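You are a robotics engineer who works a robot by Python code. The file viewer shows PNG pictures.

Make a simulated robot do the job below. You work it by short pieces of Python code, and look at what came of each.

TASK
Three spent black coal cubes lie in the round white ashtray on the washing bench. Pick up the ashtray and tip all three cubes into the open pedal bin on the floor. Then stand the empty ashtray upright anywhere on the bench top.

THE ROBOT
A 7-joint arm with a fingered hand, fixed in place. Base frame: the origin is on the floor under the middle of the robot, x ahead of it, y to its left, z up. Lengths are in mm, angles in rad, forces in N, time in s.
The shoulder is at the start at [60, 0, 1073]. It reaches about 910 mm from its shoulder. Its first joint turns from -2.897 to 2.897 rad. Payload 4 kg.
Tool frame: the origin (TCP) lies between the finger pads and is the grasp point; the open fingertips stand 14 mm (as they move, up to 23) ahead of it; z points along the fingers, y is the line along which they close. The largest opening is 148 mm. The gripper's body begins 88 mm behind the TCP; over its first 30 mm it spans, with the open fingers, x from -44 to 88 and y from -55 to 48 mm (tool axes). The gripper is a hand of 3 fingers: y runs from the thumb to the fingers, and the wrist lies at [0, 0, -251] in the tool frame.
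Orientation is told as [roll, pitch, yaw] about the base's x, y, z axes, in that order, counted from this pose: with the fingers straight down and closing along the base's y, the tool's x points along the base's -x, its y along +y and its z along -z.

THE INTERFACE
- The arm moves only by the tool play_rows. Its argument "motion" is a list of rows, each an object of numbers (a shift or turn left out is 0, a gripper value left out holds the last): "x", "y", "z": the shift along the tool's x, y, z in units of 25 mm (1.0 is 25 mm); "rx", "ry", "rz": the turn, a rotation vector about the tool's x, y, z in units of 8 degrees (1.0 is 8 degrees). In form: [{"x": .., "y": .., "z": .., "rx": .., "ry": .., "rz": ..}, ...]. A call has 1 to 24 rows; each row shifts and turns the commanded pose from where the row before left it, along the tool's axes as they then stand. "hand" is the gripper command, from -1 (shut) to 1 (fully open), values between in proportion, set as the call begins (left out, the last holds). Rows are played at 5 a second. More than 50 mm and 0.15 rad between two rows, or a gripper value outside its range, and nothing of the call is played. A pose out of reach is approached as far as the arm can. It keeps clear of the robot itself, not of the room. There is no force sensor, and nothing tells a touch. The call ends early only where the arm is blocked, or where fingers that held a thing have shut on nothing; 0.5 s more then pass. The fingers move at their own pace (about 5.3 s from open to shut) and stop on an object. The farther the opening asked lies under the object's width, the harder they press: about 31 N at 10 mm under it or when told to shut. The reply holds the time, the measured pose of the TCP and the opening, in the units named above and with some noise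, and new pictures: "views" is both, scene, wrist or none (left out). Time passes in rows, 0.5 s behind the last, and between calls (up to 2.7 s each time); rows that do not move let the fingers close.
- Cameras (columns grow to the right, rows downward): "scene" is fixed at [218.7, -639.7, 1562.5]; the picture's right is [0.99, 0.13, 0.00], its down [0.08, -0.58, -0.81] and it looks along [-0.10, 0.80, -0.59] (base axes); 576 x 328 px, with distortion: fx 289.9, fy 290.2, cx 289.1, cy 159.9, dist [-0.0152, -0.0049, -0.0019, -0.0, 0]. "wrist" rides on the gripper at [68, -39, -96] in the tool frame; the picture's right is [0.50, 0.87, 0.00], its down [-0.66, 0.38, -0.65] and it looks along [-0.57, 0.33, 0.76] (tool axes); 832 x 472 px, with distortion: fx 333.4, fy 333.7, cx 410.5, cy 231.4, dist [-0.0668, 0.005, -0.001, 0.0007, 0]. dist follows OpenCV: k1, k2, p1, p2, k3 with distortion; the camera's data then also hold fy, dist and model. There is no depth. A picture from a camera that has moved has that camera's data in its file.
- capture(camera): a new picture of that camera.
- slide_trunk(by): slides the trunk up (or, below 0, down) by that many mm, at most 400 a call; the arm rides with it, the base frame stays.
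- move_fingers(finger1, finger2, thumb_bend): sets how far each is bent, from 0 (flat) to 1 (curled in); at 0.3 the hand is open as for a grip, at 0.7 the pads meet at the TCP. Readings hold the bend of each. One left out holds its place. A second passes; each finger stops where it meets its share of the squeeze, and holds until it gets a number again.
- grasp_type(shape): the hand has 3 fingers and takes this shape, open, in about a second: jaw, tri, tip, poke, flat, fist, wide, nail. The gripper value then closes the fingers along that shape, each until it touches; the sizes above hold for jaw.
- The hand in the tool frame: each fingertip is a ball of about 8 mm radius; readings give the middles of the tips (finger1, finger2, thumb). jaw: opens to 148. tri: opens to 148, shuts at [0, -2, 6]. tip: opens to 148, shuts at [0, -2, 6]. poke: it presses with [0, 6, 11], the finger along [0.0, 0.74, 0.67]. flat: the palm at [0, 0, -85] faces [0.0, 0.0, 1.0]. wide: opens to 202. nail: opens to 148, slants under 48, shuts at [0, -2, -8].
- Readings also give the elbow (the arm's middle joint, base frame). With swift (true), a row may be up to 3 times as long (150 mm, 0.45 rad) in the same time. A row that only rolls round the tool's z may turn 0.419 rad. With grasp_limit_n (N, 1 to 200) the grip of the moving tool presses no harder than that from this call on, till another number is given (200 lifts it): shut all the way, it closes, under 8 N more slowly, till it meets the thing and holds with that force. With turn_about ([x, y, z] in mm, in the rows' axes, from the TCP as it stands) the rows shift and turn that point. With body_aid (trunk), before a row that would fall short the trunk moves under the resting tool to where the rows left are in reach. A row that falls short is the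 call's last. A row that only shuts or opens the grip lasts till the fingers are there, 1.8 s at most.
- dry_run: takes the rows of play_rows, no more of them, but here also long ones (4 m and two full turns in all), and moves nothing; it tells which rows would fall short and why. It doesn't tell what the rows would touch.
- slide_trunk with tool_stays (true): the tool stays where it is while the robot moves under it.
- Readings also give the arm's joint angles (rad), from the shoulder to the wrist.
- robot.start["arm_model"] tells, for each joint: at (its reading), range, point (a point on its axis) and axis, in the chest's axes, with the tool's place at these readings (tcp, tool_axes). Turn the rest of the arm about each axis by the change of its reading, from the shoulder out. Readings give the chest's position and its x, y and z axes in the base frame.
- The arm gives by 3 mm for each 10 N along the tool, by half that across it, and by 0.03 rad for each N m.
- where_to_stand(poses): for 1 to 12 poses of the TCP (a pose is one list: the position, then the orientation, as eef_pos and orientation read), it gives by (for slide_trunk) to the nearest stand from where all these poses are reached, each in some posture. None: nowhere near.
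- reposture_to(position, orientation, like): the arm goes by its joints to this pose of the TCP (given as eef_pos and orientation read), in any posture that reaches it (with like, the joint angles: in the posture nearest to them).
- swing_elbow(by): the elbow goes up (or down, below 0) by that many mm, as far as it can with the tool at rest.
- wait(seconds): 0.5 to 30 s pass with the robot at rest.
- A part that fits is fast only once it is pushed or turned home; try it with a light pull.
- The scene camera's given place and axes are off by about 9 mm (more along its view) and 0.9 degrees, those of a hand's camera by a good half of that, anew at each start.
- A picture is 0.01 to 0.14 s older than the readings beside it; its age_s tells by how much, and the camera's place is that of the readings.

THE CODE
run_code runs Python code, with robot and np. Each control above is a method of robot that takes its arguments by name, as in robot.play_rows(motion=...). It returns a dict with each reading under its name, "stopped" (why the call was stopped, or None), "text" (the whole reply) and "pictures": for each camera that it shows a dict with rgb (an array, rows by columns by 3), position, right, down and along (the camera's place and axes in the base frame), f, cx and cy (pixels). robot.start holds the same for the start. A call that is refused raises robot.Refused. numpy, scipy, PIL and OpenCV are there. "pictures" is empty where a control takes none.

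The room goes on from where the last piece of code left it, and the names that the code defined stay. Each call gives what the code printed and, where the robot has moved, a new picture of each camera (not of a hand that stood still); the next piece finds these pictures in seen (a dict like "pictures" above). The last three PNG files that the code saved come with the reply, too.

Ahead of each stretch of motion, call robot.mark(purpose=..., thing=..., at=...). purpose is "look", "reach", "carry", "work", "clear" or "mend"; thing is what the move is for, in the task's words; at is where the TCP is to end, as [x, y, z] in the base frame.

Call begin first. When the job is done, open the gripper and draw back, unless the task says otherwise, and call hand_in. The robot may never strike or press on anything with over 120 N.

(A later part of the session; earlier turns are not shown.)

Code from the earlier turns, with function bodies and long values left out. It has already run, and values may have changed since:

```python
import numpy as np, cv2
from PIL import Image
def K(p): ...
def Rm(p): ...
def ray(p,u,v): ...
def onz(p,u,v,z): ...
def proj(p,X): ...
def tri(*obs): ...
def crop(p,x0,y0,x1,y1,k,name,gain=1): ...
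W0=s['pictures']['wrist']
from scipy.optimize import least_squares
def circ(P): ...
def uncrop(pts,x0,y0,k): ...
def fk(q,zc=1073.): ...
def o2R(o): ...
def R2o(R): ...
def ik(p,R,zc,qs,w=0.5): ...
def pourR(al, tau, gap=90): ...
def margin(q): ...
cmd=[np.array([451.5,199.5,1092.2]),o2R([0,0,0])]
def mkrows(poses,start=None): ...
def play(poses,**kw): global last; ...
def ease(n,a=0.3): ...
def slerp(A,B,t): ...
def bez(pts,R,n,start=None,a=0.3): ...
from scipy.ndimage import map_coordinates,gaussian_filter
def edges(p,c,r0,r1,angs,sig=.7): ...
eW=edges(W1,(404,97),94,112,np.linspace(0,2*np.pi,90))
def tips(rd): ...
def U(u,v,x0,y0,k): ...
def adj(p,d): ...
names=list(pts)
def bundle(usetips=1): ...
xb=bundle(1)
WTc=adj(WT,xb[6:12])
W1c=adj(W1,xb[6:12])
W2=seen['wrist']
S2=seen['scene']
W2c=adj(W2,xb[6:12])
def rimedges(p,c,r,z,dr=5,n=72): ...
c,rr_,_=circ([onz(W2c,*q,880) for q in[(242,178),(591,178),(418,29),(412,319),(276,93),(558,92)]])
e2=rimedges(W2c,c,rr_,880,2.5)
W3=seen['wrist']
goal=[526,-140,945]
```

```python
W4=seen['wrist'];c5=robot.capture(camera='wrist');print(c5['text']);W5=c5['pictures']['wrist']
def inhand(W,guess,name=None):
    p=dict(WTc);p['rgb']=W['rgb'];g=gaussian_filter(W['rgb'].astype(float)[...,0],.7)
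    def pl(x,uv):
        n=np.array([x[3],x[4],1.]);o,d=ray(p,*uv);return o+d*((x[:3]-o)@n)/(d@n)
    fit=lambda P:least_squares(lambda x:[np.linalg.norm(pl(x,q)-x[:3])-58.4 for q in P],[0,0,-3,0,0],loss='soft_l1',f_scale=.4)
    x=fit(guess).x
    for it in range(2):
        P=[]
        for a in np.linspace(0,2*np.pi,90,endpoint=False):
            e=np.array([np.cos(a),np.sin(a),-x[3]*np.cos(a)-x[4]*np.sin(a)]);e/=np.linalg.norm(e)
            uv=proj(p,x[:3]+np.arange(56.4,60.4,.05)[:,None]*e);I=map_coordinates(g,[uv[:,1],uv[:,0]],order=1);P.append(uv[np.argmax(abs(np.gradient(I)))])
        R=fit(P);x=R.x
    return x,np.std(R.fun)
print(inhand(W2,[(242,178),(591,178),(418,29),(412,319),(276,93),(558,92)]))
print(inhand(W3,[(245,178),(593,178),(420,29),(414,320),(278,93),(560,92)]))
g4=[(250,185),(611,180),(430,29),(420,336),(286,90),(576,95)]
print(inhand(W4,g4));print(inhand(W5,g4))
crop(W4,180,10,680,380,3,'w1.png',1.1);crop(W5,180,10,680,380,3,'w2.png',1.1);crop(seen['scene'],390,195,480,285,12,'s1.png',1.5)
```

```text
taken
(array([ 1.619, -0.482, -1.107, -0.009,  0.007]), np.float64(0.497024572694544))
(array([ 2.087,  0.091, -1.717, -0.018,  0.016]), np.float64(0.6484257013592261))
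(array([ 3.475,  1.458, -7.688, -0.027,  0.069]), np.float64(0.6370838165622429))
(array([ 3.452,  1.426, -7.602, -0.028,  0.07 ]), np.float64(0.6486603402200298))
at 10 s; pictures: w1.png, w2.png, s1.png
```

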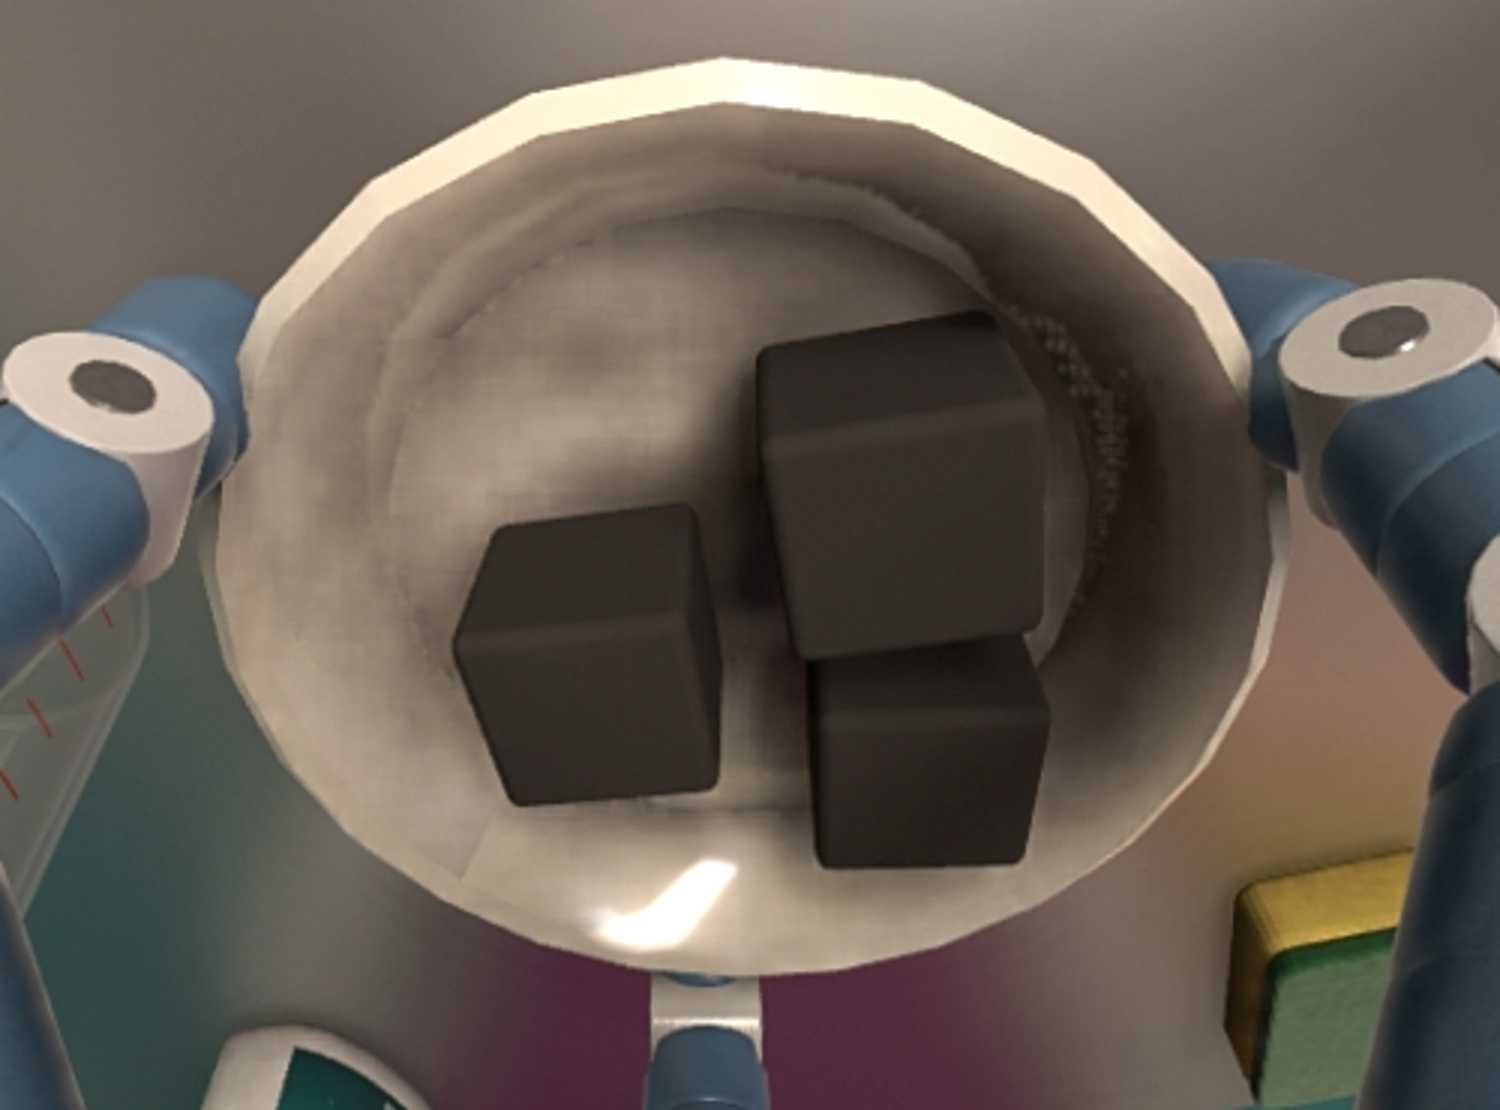

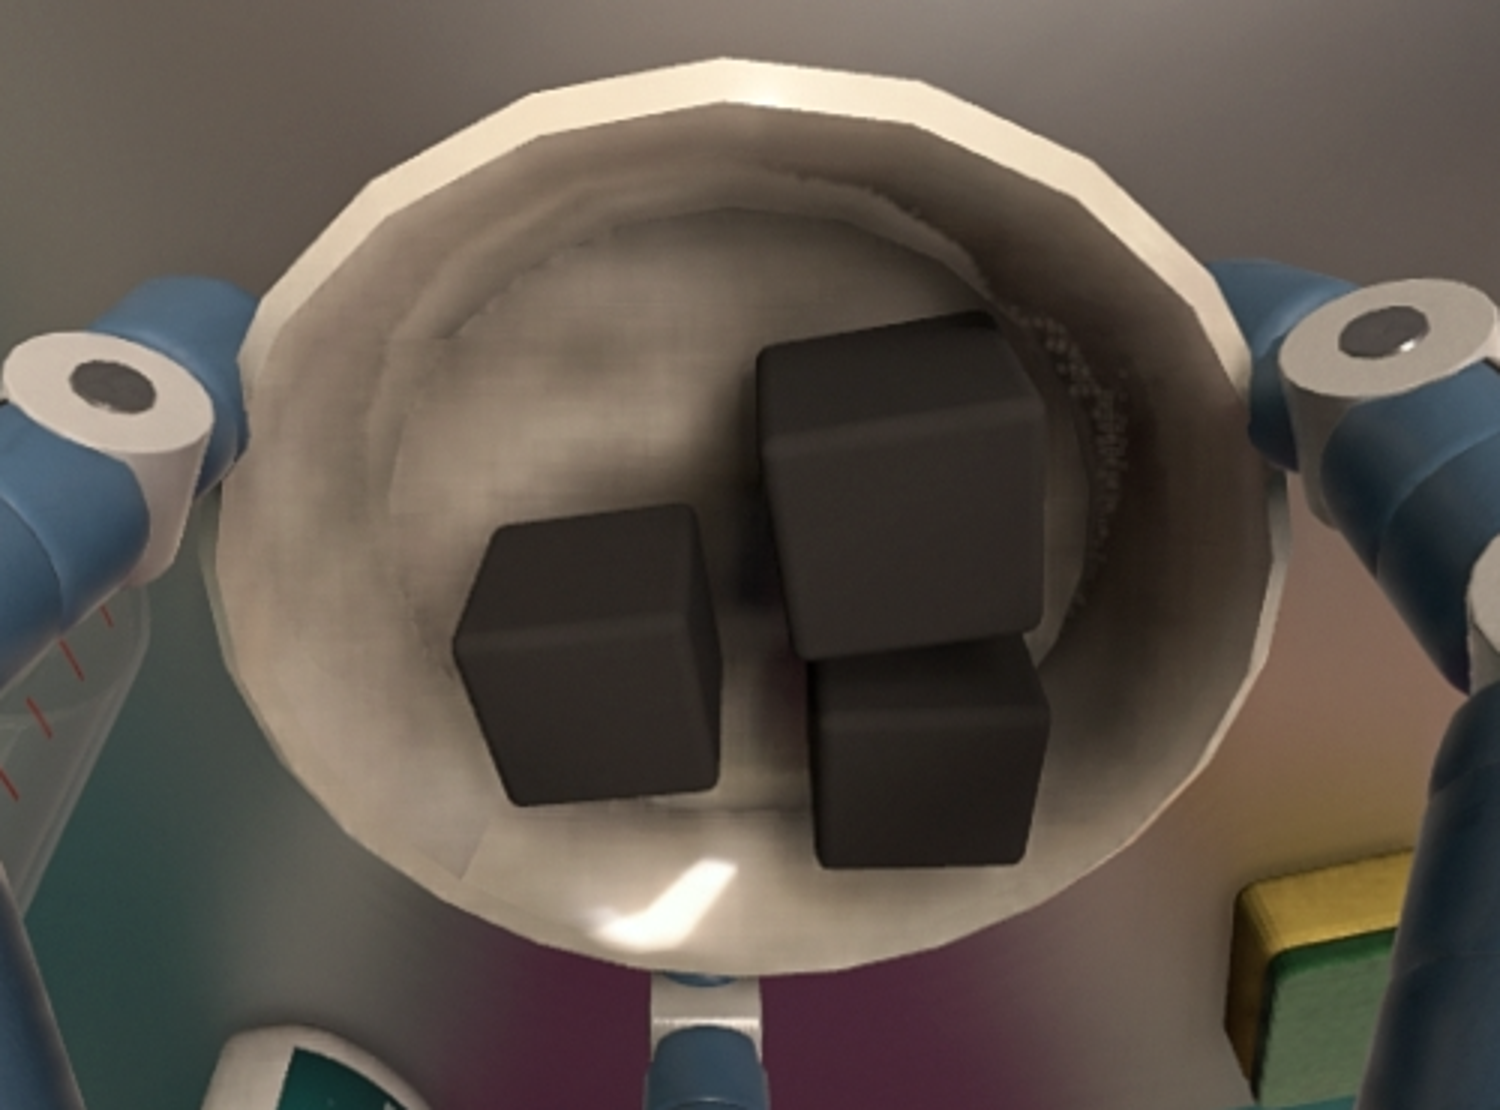

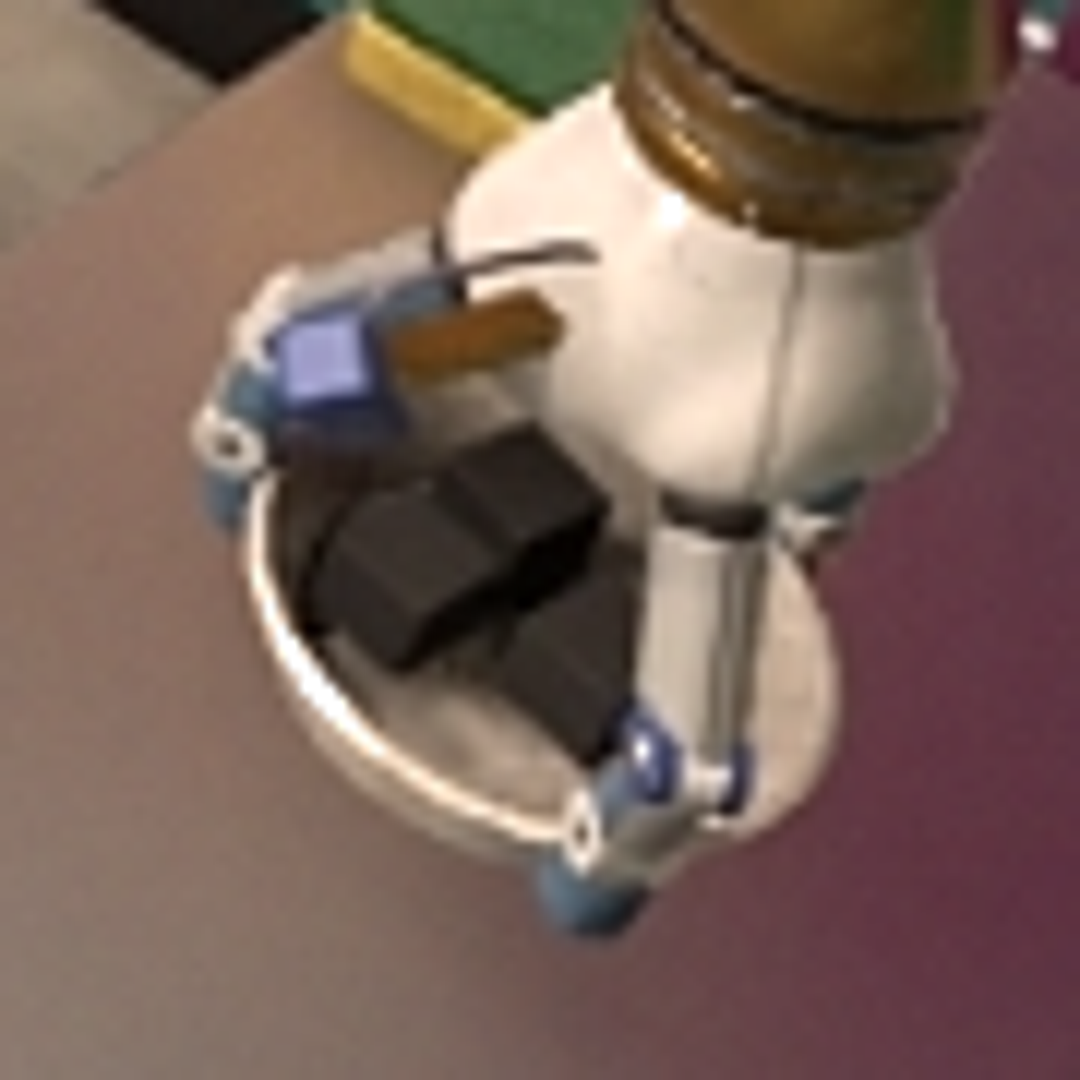

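```python
goal=[262,448,945]
ps=bez([[470,200,985],goal],o2R([0,0,np.pi/2]),22)
print(max(np.linalg.norm([r['x'],r['y'],r['z']]) for r in mkrows(ps))*25)
d=robot.dry_run(motion=mkrows(ps))['text'];print(d)
if 'every row is in reach' in d:
    robot.mark(purpose='carry',thing='ashtray',at=goal)
    r6=play(ps)
```

```text
42.406335621136854
every row is in reach
fingertips at the last pose, as now bent (base frame): [[231.0, 394.0, 938.0], [231.0, 498.0, 937.0], [321.0, 447.0, 938.0]]
time_s: 15.4
eef_pos: [261.3, 447.2, 944.8]
orientation: [-0.003, -0.005, 1.57]
gripper_width: 105.9
shape: jaw
bend: [0.41, 0.42, 0.42]
fingertips: [[53.4, 30.3, 5.8], [-50.3, 28.3, 6.6], [-0.7, -60.2, 6.1]]
joint angles: [-0.841, 0.56, 0.419, 1.641, -0.26, 0.995, -1.796]
elbow: [187.9, 165.1, 1341.1]
joints allow a turn about the tool's z of: [5.585, -1.745]
trunk travel left (down, up): [-508.0, 82.0]
chest position: [-0.1, -0.5, 1073.2]
chest axes: [[1.0, 0.0, -0.0001], [0.0, 1.0, -0.0003], [0.0001, 0.0003, 1.0]]
cmd [262. 448. 945.] [0.    0.    1.571] stopped None
at 15 s; pictures: scene, wrist
```

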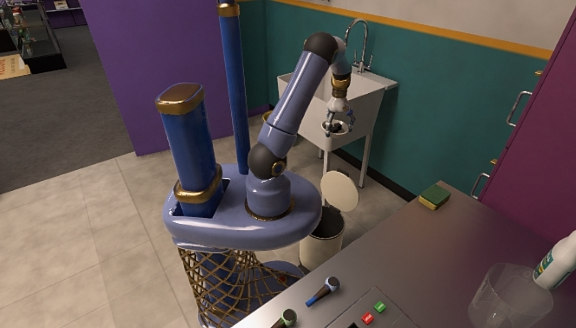

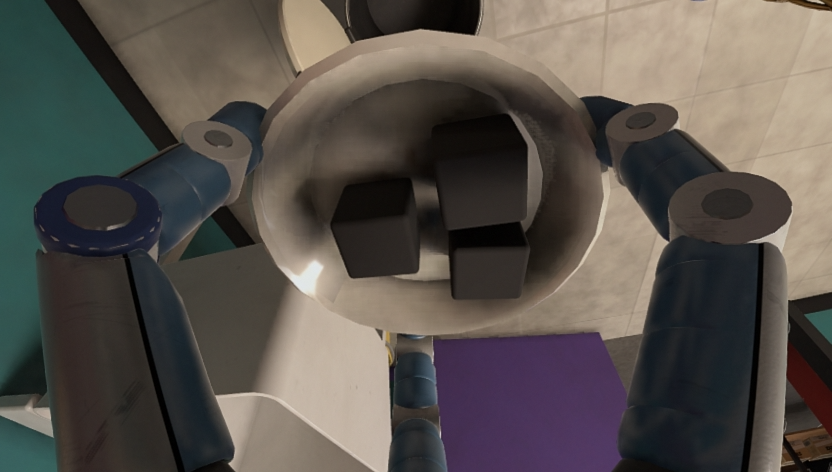

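```python
W6=seen['wrist'];W6c=adj(W6,xb[6:12]);W0c=adj(W0,xb[6:12])
print(inhand(W6,g4))
crop(W6,260,0,520,100,6,'w1.png',1.4)
im=cv2.resize(np.ascontiguousarray(W6['rgb'][0:100,260:520]),None,fx=6,fy=6,interpolation=cv2.INTER_CUBIC)
a=np.linspace(0,2*np.pi,90)
for u,v in proj(W6c,np.c_[xb[20]+xb[23]*np.cos(a),xb[21]+xb[23]*np.sin(a),xb[22]+0*a]): cv2.circle(im,(int((u-260+.5)*6),int((v+.5)*6)),2,(255,0,0),-1)
Image.fromarray(im).save('w2.png')
print(dict(zip(names,xb[36:].reshape(-1,3))))
```

```text
(array([ 3.368,  1.798, -5.803, -0.058,  0.081]), np.float64(0.6524445981020035))
{'spA': array([602.406,  83.743, 883.699]), 'spAbot': array([600.87 ,  84.329, 860.211]), 'spBbot': array([560.649, 126.292, 859.902]), 'spD': array([666.401, 147.969, 890.595]), 'spC': array([623.136, 190.462, 892.019]), 'corner': array([666.821, 256.191, 859.786]), 'new': array([ 801.635, -143.164,  907.358]), 'hR': array([343.98 , 540.582, 354.319]), 'hL': array([286.923, 578.028, 352.928]), 'tab': array([361.437, 559.181, 588.885])}
at 15 s; pictures: w1.png, w2.png
```

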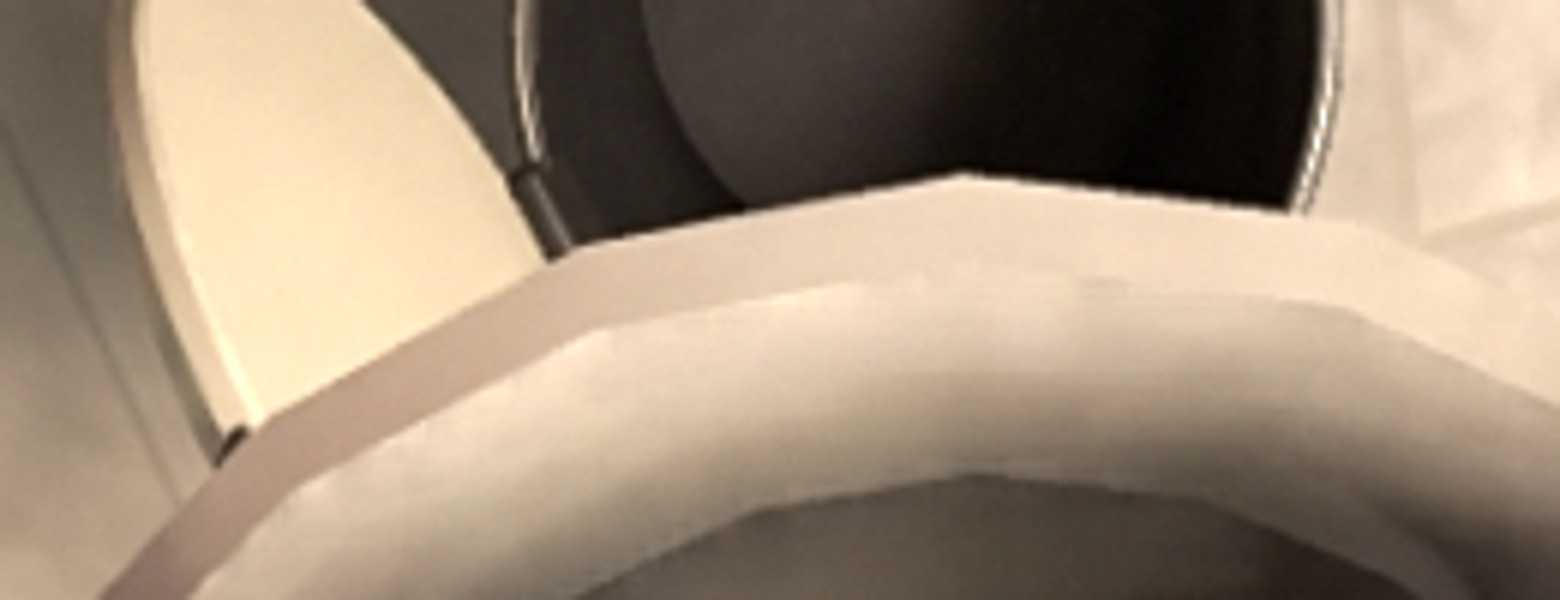

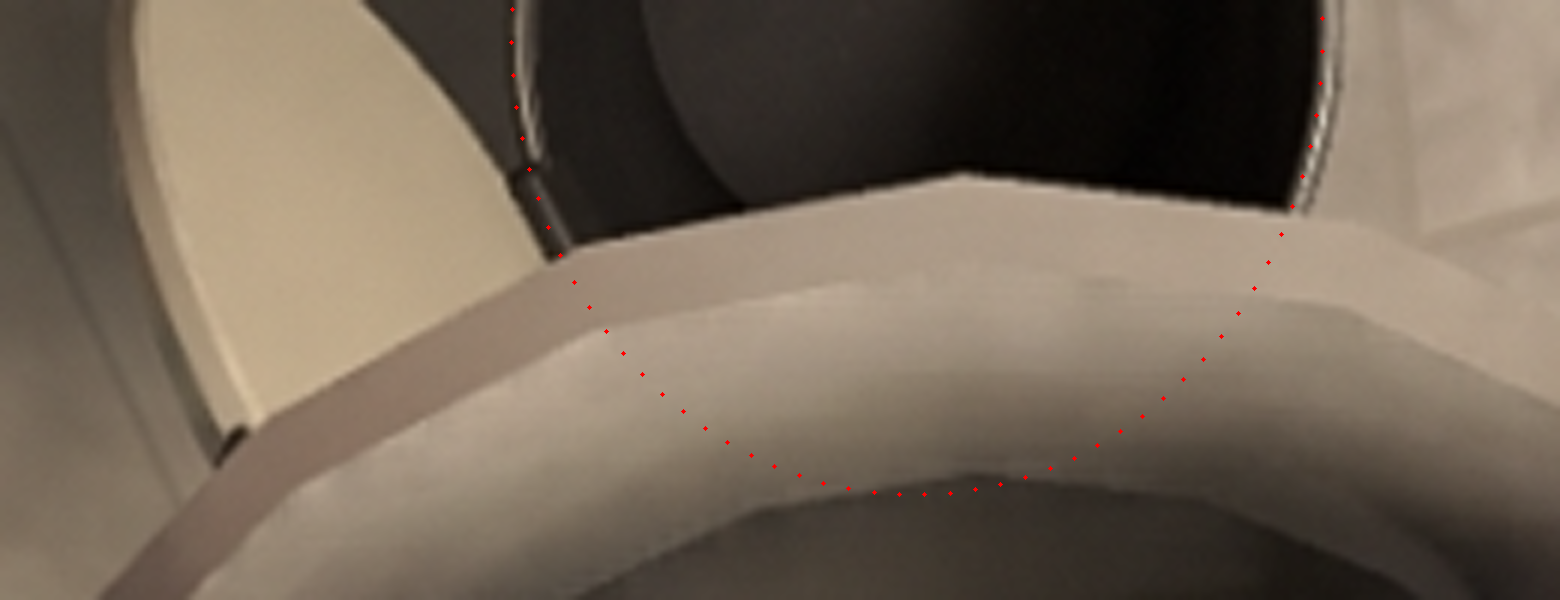

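```python
BIN=np.array([247,458,341.]);LIP=np.array([3,60,-11.])
q=np.array(r6['joint angles']);ok=True
for tau in range(0,126,5):
    R=pourR(180,tau);q,e=ik(BIN+[20,-12,100]-R@LIP,R,673,q)
    if tau in(0,60,90,115,125): print(tau,q,round(e),fk(q,673)[2][[3,5]].ravel());ok&=e<2
if ok:
    robot.mark(purpose='carry',thing='ashtray',at=[262,448,545])
    r7=robot.slide_trunk(by=-400);print(r7['text'])
```

```text
0 [-0.802  0.828  0.342  1.551 -0.344  0.823 -1.865] 0 [239.745 203.369 875.451 327.053 448.958 680.6  ]
60 [-1.762  0.831 -0.327  1.856 -1.183  0.895 -0.625] 0 [ 19.659 268.938 874.693  89.531 449.066 612.815]
90 [-1.982  1.155 -0.427  1.737 -1.228  1.277 -0.382] 0 [-54.589 300.471 778.718  27.4   449.084 501.048]
115 [-2.04   1.486 -0.501  1.514 -1.19   1.604 -0.34 ] 0 [-77.424 309.271 669.799  24.472 449.086 394.16 ]
125 [-2.035  1.623 -0.542  1.398 -1.183  1.735 -0.354] 0 [-72.985 307.405 624.592  36.29  449.086 352.758]
time_s: 20.8
eef_pos: [261.8, 447.9, 543.5]
orientation: [-0.001, -0.003, 1.57]
gripper_width: 105.9
shape: jaw
bend: [0.41, 0.42, 0.42]
fingertips: [[53.4, 30.3, 5.8], [-51.3, 29.6, 7.7], [-0.7, -60.2, 6.1]]
joint angles: [-0.867, 0.555, 0.384, 1.635, -0.237, 0.995, -1.813]
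elbow: [183.5, 167.5, 939.5]
trunk travel left (down, up): [-108.0, 482.0]
chest position: [0.5, 0.7, 672.0]
chest axes: [[1.0, 0.0, -0.0001], [0.0, 1.0, -0.0003], [0.0001, 0.0003, 1.0]]
at 21 s; pictures: scene, wrist
```

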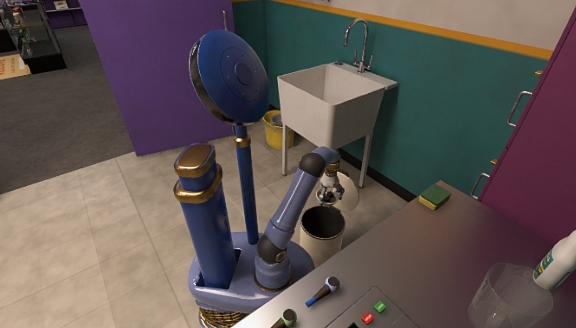

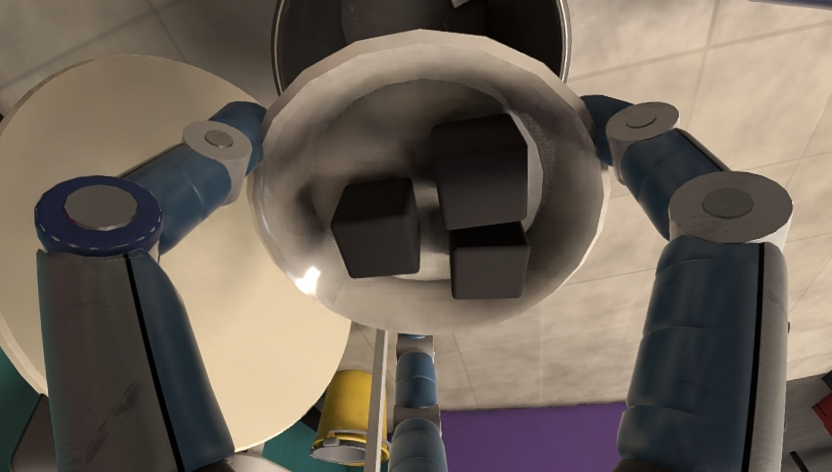

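```python
cmd[0]=np.array([262,448,544.])
W7=seen['wrist'];S7=seen['scene'];W7c=adj(W7,xb[6:12])
b7=[(277,10),(275,45),(278,80),(567,10),(569,45),(565,75)];b6=uncrop([(523,10),(523,80),(535,150),(1331,10),(1326,100),(1302,200)],260,0,6)
for z in(320,340,360): print(z,circ([onz(W7c,*q,z) for q in b7]),circ([onz(W6c,*q,z) for q in b6]))
crop(W7,240,0,600,130,4,'w1.png',1.6);crop(S7,250,140,380,290,8,'s1.png',1.3)
# hand model: spheres (tool frame)
HS=[((0,0,z),52) for z in(-110,-135)]+[((0,0,z),45) for z in(-160,-185,-210)]+[((0,0,-251),58),((72,-42,-100),22)]
for a in(30,150,270):
    e=np.array([np.cos(np.radians(a)),np.sin(np.radians(a)),0])
    HS+=[(e*r_+[0,0,z],13) for r_,z in((61,6),(70,-15),(70,-47),(55,-70),(38,-92))]
HS+=[((3+56*np.cos(a),1+56*np.sin(a),-6),6) for a in np.linspace(0,6.28,24)]
def clear(p,R):
    C=np.array([p+R@np.array(c,float) for c,_ in HS]);r_=np.array([h[1] for h in HS])
    rim=np.hypot(np.linalg.norm(C[:,:2]-BIN[:2],axis=1)-121,C[:,2]-BIN[2])-r_
    lid=122+(C[:,2]-353)*.09-(C[:,:2]-BIN[:2])@[.55,.836]-r_
    return round(rim.min()),round(lid.min())
def pourpose(tau):
    R=pourR(180,tau)
    lx=np.interp(tau,[0,20,45,70,130],[202,234,260,270,272]);lz=np.interp(tau,[0,15,30,45,60,75,90,100,115,130],[555,502,455,422,405,400,402,412,447,500])
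    ly=np.interp(tau,[0,50],[445,450])
    return np.array([lx,ly,lz])-R@LIP,R
taus=np.cumsum([2,4.5,7,8,8,7.5,6.5,5.5,5,4.5,4.5,4.5,4.5,4.5,4.5,4.5,4.5,4.5,4.5,4.5,4,3.5,2.5,1.5])
ps=[pourpose(t) for t in taus]
for t,(p,R) in zip(taus,ps): print(t,p,clear(p,R))
print(robot.dry_run(motion=mkrows(ps))['text'])
```

```text
320 (array([243.765, 460.889]), np.float64(131.7542034301759), np.float64(0.3677530693502993)) (array([245.014, 459.586]), np.float64(124.31491041863138), np.float64(0.1283262091185734))
340 (array([247.312, 456.117]), np.float64(123.4496968034741), np.float64(0.34457348401719967)) (array([246.528, 457.448]), np.float64(120.84584280418152), np.float64(0.12474520427658284))
360 (array([250.86 , 451.345]), np.float64(115.14519017677296), np.float64(0.3213938986840943)) (array([248.041, 455.311]), np.float64(117.37677518973284), np.float64(0.12116419943463276))
2.0 [265.547 448.2   539.034] (185, 79)
6.5 [273.26  448.65  527.896] (174, 74)
13.5 [284.51  449.35  510.611] (154, 67)
21.5 [295.417 450.15  493.389] (134, 60)
29.5 [301.518 450.95  476.538] (114, 55)
37.0 [306.218 451.7   466.924] (101, 53)
43.5 [309.534 452.35  458.622] (91, 51)
49.0 [309.265 452.9   455.533] (86, 50)
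54.0 [307.766 453.    453.875] (83, 49)
58.5 [306.129 453.    452.111] (81, 49)
63.0 [304.241 453.    452.466] (80, 48)
67.5 [302.124 453.    453.723] (81, 48)
72.0 [299.069 453.    454.664] (82, 49)
76.5 [294.919 453.    455.974] (83, 50)
81.0 [290.617 453.    458.341] (86, 51)
85.5 [286.19  453.    460.352] (80, 52)
90.0 [281.667 453.    462.   ] (71, 54)
94.5 [277.075 453.    467.178] (65, 55)
99.0 [272.445 453.    471.982] (59, 57)
103.5 [267.806 453.    481.077] (57, 59)
107.5 [263.699 453.    490.031] (56, 62)
111.0 [260.134 453.    497.624] (53, 63)
113.5 [257.613 453.    502.91 ] (51, 65)
115.0 [256.112 453.    506.027] (50, 65)
every row is in reach
fingertips at the last pose, as now bent (base frame): [[273.0, 399.0, 481.0], [274.0, 503.0, 482.0], [235.0, 452.0, 563.0]]
at 21 s; pictures: scene, wrist, w1.png, s1.png
```

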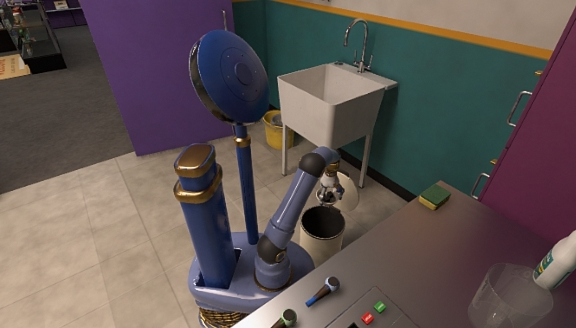

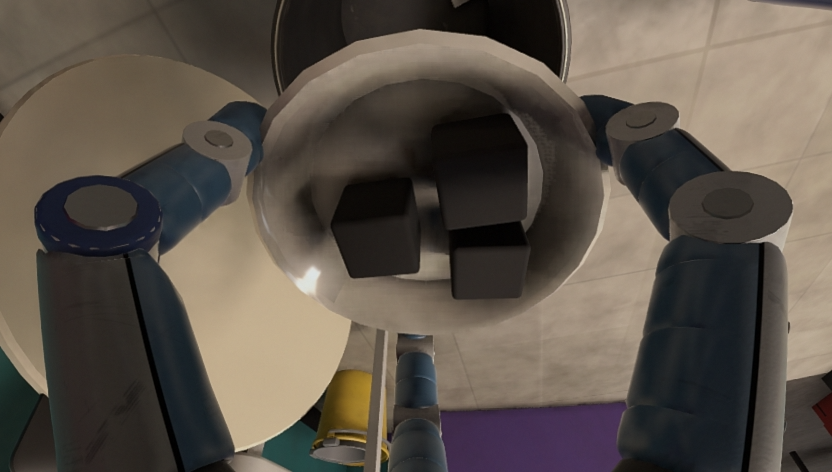

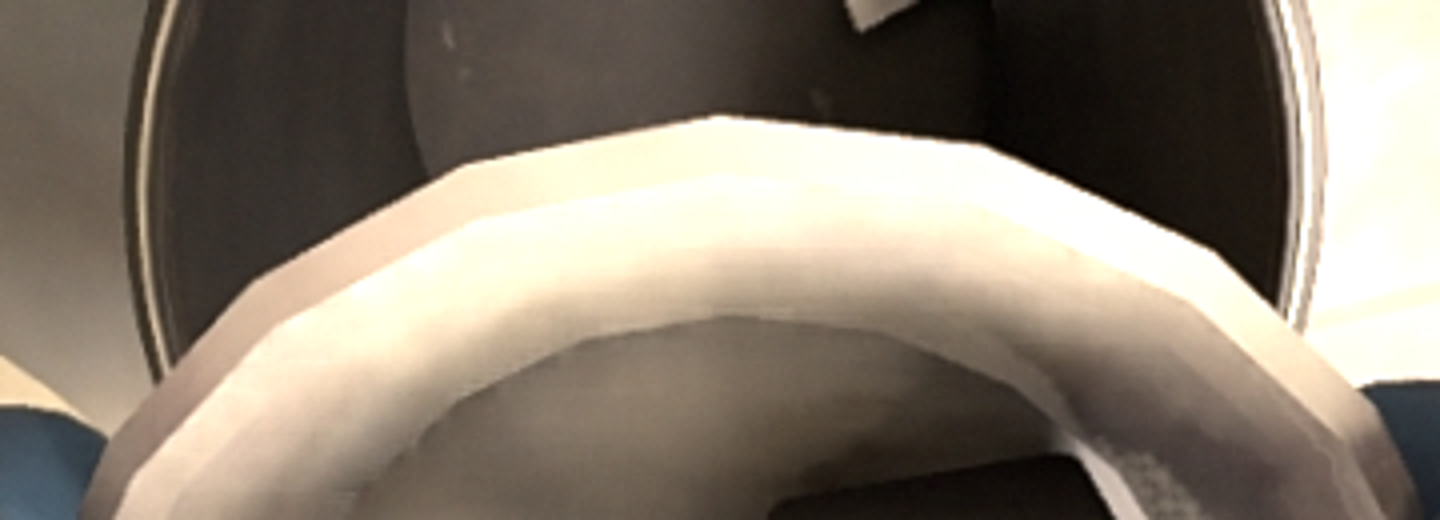

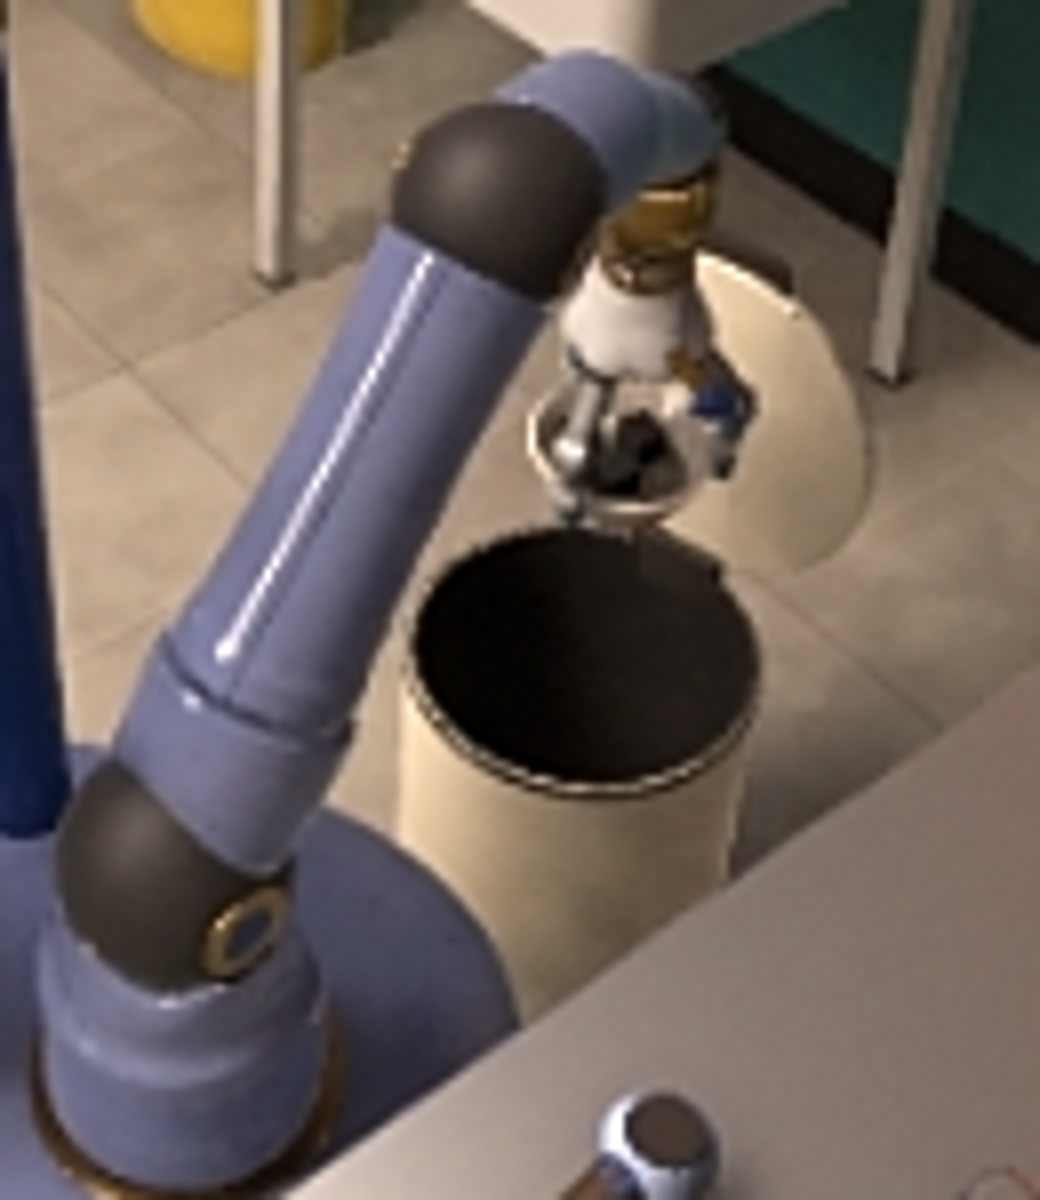

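```python
from scipy.ndimage import gaussian_filter1d
TT=np.arange(-30,146,.5);PP=np.array([pourpose(abs(t))[0] for t in TT]);p00=pourpose(0)[0]
PP[TT<0]=2*p00-PP[TT<0];PP=gaussian_filter1d(PP,10,axis=0)
def pourS(t): return np.array([np.interp(t,TT,PP[:,k]) for k in range(3)]),pourR(180,t)
ps=[pourS(t) for t in taus];print(np.min([clear(*p) for p in ps],0))
d=robot.dry_run(motion=mkrows(ps))['text']
if 'every row is in reach' in d:
    robot.mark(purpose='work',thing='ashtray: tip the coal cubes into the pedal bin',at=[float(v) for v in ps[-1][0]])
    r8=play(ps)
else: print(d)
```

```text
[52 49]
time_s: 26.1
eef_pos: [255.8, 451.9, 509.3]
orientation: [-2.007, 0.0, 1.571]
gripper_width: 105.6
shape: jaw
bend: [0.41, 0.42, 0.42]
fingertips: [[53.4, 30.3, 5.8], [-51.3, 29.6, 7.7], [-0.2, -58.6, 6.2]]
joint angles: [-1.845, 1.389, -0.257, 1.525, -1.412, 1.803, -0.291]
elbow: [-21.6, 327.4, 701.7]
joints allow a turn about the tool's z of: [0.349, -2.618]
trunk travel left (down, up): [-108.0, 482.0]
chest position: [0.1, -0.1, 673.7]
chest axes: [[1.0, 0.0, 0.0], [0.0, 1.0, -0.0003], [0.0, 0.0003, 1.0]]
cmd [256.171 453.    508.19 ] [-2.007  0.     1.571] stopped None
at 26 s; pictures: scene, wrist
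```

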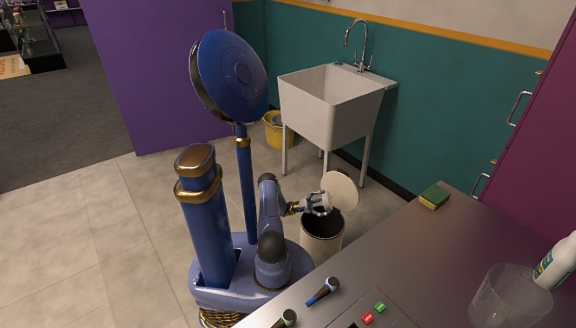

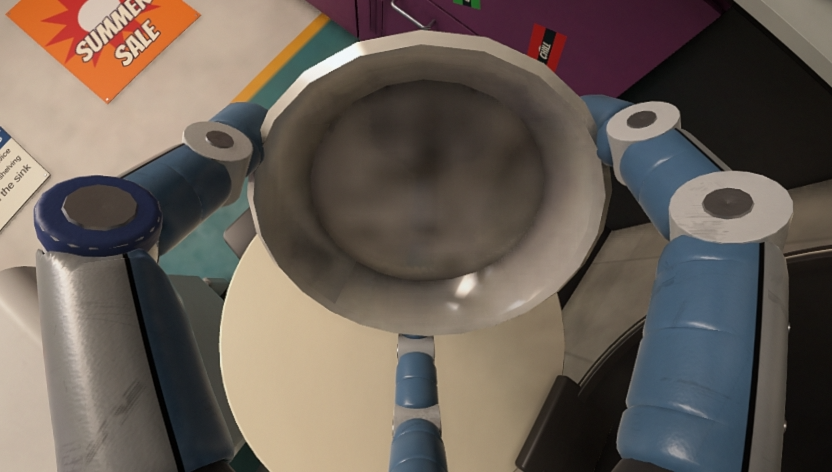

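```python
W8=seen['wrist'];S8=seen['scene'];print(inhand(W8,g4))
M=np.ones((472,832),np.uint8)
cv2.ellipse(M,(430,183),(183,155),0,0,360,0,-1)
for poly in([(580,92),(680,100),(730,172),(793,195),(785,472),(617,472),(660,240),(600,170)],[(266,100),(225,100),(120,178),(33,200),(55,472),(236,472),(160,260),(250,190)],[(395,330),(437,330),(446,472),(388,472)]): cv2.fillPoly(M,[np.array(poly)],0)
gx,gy=np.meshgrid(np.arange(-110,111,10),np.arange(-110,111,10));m=np.hypot(gx,gy)<108
FL=np.c_[gx[m]+BIN[0],gy[m]+BIN[1],np.full(m.sum(),30.)]
def vis(p,R):
    X=(FL-p)@R;uv=proj(WTc,X);c=p+R@WTc['position']
    at=c+(FL-c)*((345-c[2])/(30-c[2]));ok=np.linalg.norm(at[:,:2]-BIN[:2],axis=1)<116
    ok&=(uv[:,0]>=0)&(uv[:,0]<831)&(uv[:,1]>=0)&(uv[:,1]<471)
    return M[uv[ok,1].astype(int),uv[ok,0].astype(int)].sum()/len(FL)
res=[]
for tau in(25,30,35,40,45):
    for yaw in(40,50,60,70,80,90):
        for p in([285,460,540],[290,450,580],[300,440,600]):
            R=pourR(180,tau,gap=180-yaw);res.append((round(vis(np.array(p,float),R),2),tau,yaw,p,clear(np.array(p,float),R)))
for x in sorted(res,reverse=True)[:20]: print(x)
crop(S8,250,140,380,290,8,'s1.png',1.3)
```

```text
(array([ 3.553,  2.016, -6.651, -0.045,  0.081]), np.float64(0.6671343277653422))
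(np.float64(0.79), 45, 60, [300, 440, 600], (215, 63))
(np.float64(0.77), 40, 60, [300, 440, 600], (218, 64))
(np.float64(0.75), 45, 60, [290, 450, 580], (200, 59))
(np.float64(0.73), 35, 60, [300, 440, 600], (222, 64))
(np.float64(0.73), 30, 60, [300, 440, 600], (225, 64))
(np.float64(0.72), 40, 60, [290, 450, 580], (204, 59))
(np.float64(0.7), 45, 70, [285, 460, 540], (169, 54))
(np.float64(0.7), 45, 60, [285, 460, 540], (169, 50))
(np.float64(0.7), 35, 60, [290, 450, 580], (207, 59))
(np.float64(0.68), 45, 70, [290, 450, 580], (201, 63))
(np.float64(0.68), 40, 60, [285, 460, 540], (172, 50))
(np.float64(0.68), 30, 60, [290, 450, 580], (210, 59))
(np.float64(0.67), 40, 70, [285, 460, 540], (171, 54))
(np.float64(0.66), 45, 70, [300, 440, 600], (216, 68))
(np.float64(0.66), 40, 70, [290, 450, 580], (204, 64))
(np.float64(0.66), 35, 60, [285, 460, 540], (175, 50))
(np.float64(0.65), 35, 70, [290, 450, 580], (207, 64))
(np.float64(0.65), 25, 60, [300, 440, 600], (229, 63))
(np.float64(0.64), 35, 70, [285, 460, 540], (174, 55))
(np.float64(0.64), 30, 70, [300, 440, 600], (226, 69))
at 26 s; pictures: s1.png
```

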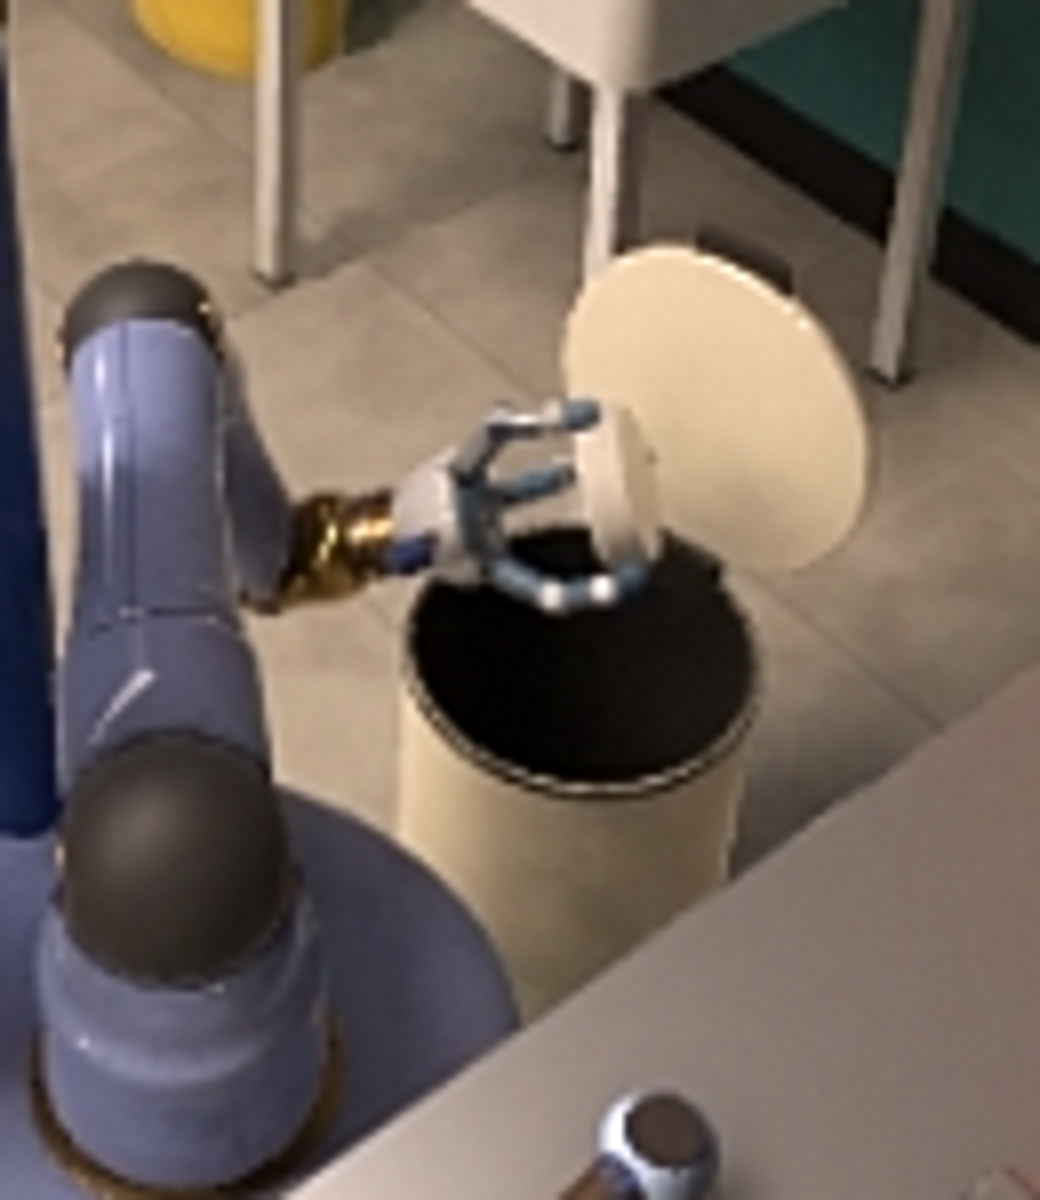

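```python
res=[]
for tau in(34,38,42,46):
    for yaw in(52,56,60,64):
        for p in([300,440,600],[310,440,600],[315,430,600],[300,430,600]):
            R=pourR(180,tau,gap=180-yaw);res.append((round(vis(np.array(p,float),R),2),tau,yaw,p))
best=sorted(res,reverse=True)[0];print(best)
goal=best[3];ps=bez([goal],pourR(180,best[1],gap=180-best[2]),14)
print(np.min([clear(*p) for p in ps],0),max(np.linalg.norm([r['rx'],r['ry'],r['rz']]) for r in mkrows(ps))*np.radians(8))
d=robot.dry_run(motion=mkrows(ps))['text']
if 'every row is in reach' in d and np.min([clear(*p) for p in ps])>35:
    robot.mark(purpose='carry',thing='empty ashtray',at=goal)
    r9=play(ps)
else: print(d)
```

```text
(np.float64(0.84), 46, 64, [310, 440, 600])
[55 59] 0.13017544870581252
time_s: 29.4
eef_pos: [308.7, 439.6, 599.9]
orientation: [-0.746, -0.322, 1.246]
gripper_width: 105.6
shape: jaw
bend: [0.41, 0.42, 0.42]
fingertips: [[53.4, 30.3, 5.8], [-51.3, 29.6, 7.7], [-0.2, -59.3, 6.0]]
joint angles: [-1.389, 0.443, 0.031, 1.852, -1.021, 1.0, -0.62]
elbow: [92.2, 177.8, 962.3]
joints allow a turn about the tool's z of: [3.665, -2.443]
trunk travel left (down, up): [-108.0, 482.0]
chest position: [0.1, -0.1, 673.7]
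chest axes: [[1.0, 0.0, -0.0001], [0.0, 1.0, -0.0003], [0.0001, 0.0003, 1.0]]
cmd [310. 440. 600.] [-0.75  -0.321  1.244] stopped None
at 29 s; pictures: scene, wrist
```

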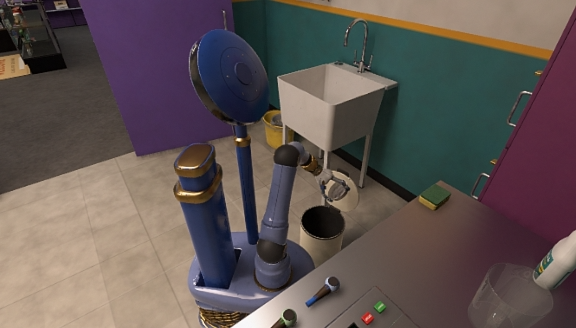

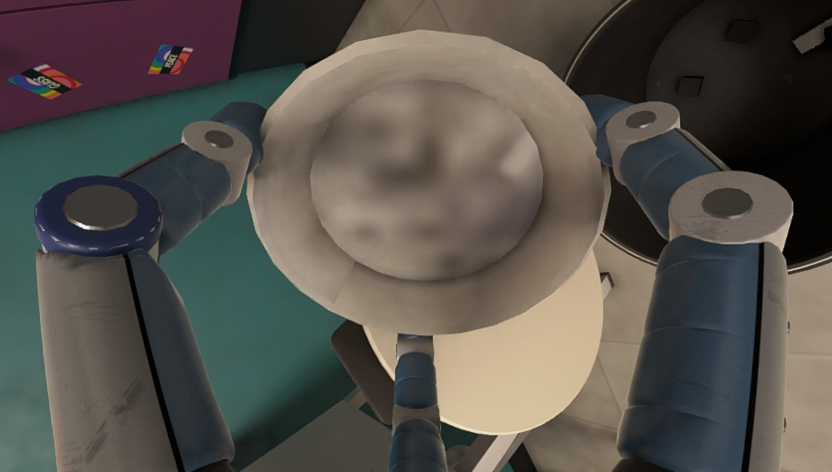

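```python
def stack(cam,n=6): return np.mean([robot.capture(camera=cam)['pictures'][cam]['rgb'].astype(float) for _ in range(n)],0)
def gam(A,x0,y0,x1,y1,k,name,top=70,g=.55):
    a=(np.clip(A[y0:y1,x0:x1]/top,0,1)**g*255).astype(np.uint8);Image.fromarray(a).resize(((x1-x0)*k,(y1-y0)*k),Image.BICUBIC).save(name)
W9=seen['wrist'];A9=stack('wrist');gam(A9,612,0,832,200,6,'w1.png')
```

```text
at 29 s; pictures: w1.png
```

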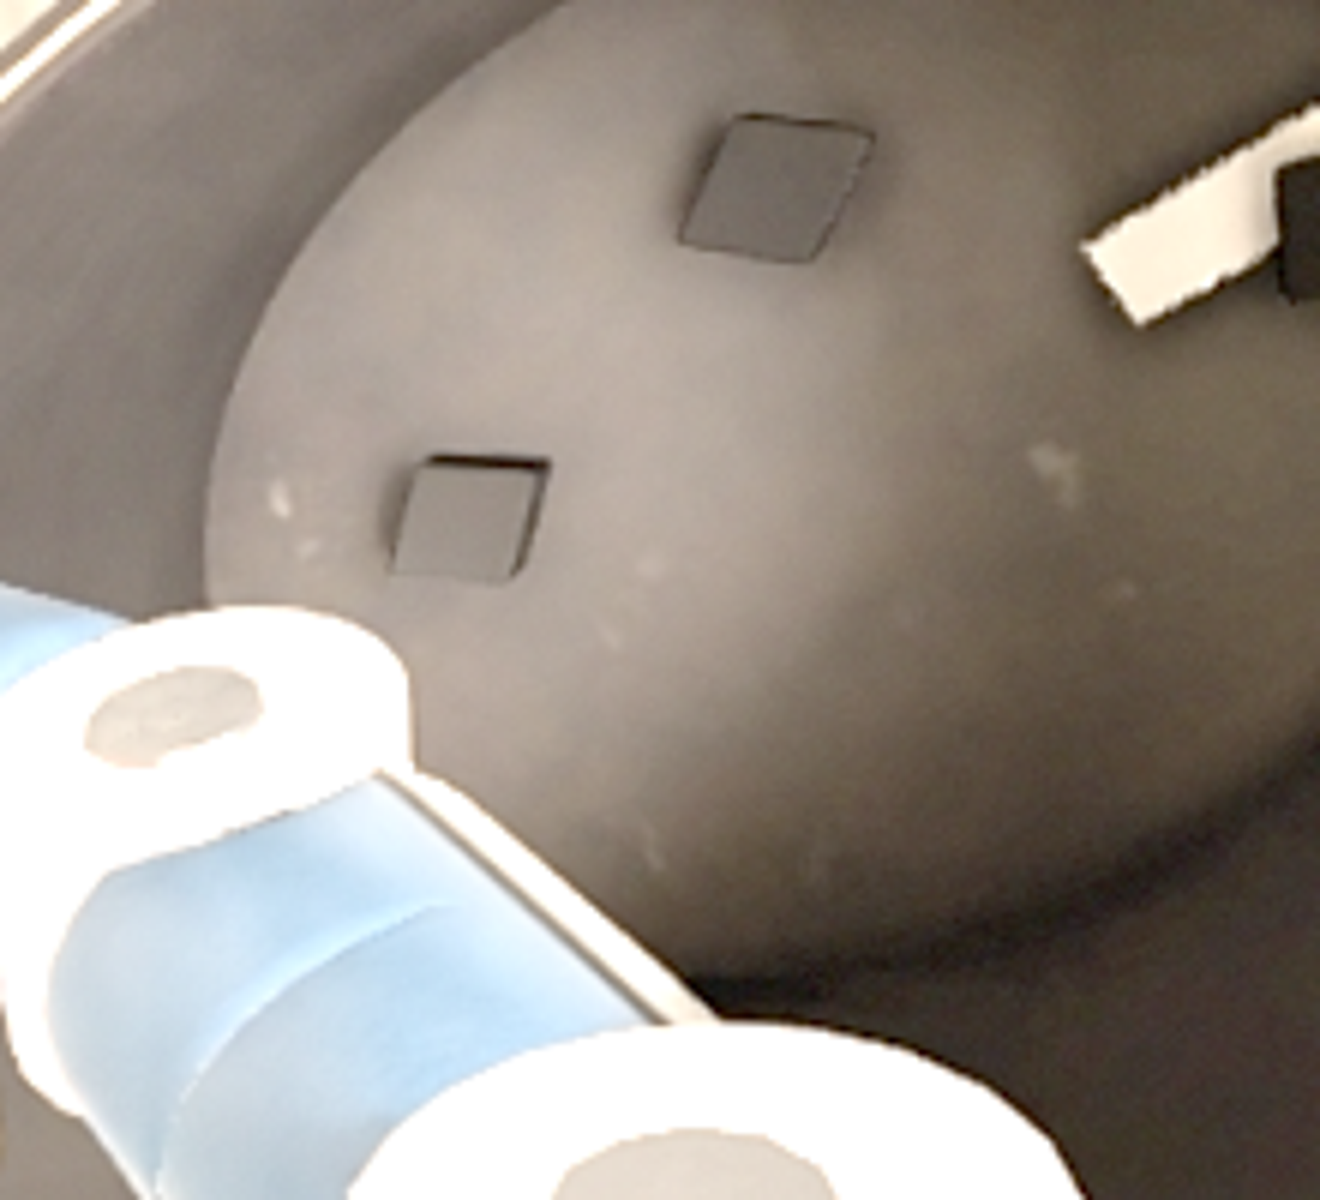

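```python
robot.mark(purpose='carry',thing='empty ashtray',at=[310,440,970])
r10=robot.slide_trunk(by=370);print(r10['text'])
A10=stack('wrist');gam(A10,612,0,832,200,6,'w1.png')
```

```text
time_s: 34.5
eef_pos: [307.9, 439.9, 968.8]
orientation: [-0.747, -0.322, 1.246]
gripper_width: 105.6
shape: jaw
bend: [0.41, 0.42, 0.42]
fingertips: [[53.4, 30.3, 5.8], [-51.3, 29.6, 7.7], [-0.2, -59.3, 6.0]]
joint angles: [-1.396, 0.445, 0.023, 1.852, -1.019, 0.997, -0.62]
elbow: [89.8, 175.1, 1329.2]
trunk travel left (down, up): [-478.0, 112.0]
chest position: [0.3, -0.2, 1043.8]
chest axes: [[1.0, 0.0, -0.0001], [0.0, 1.0, -0.0003], [0.0001, 0.0003, 1.0]]
at 35 s; pictures: scene, wrist, w1.png
```

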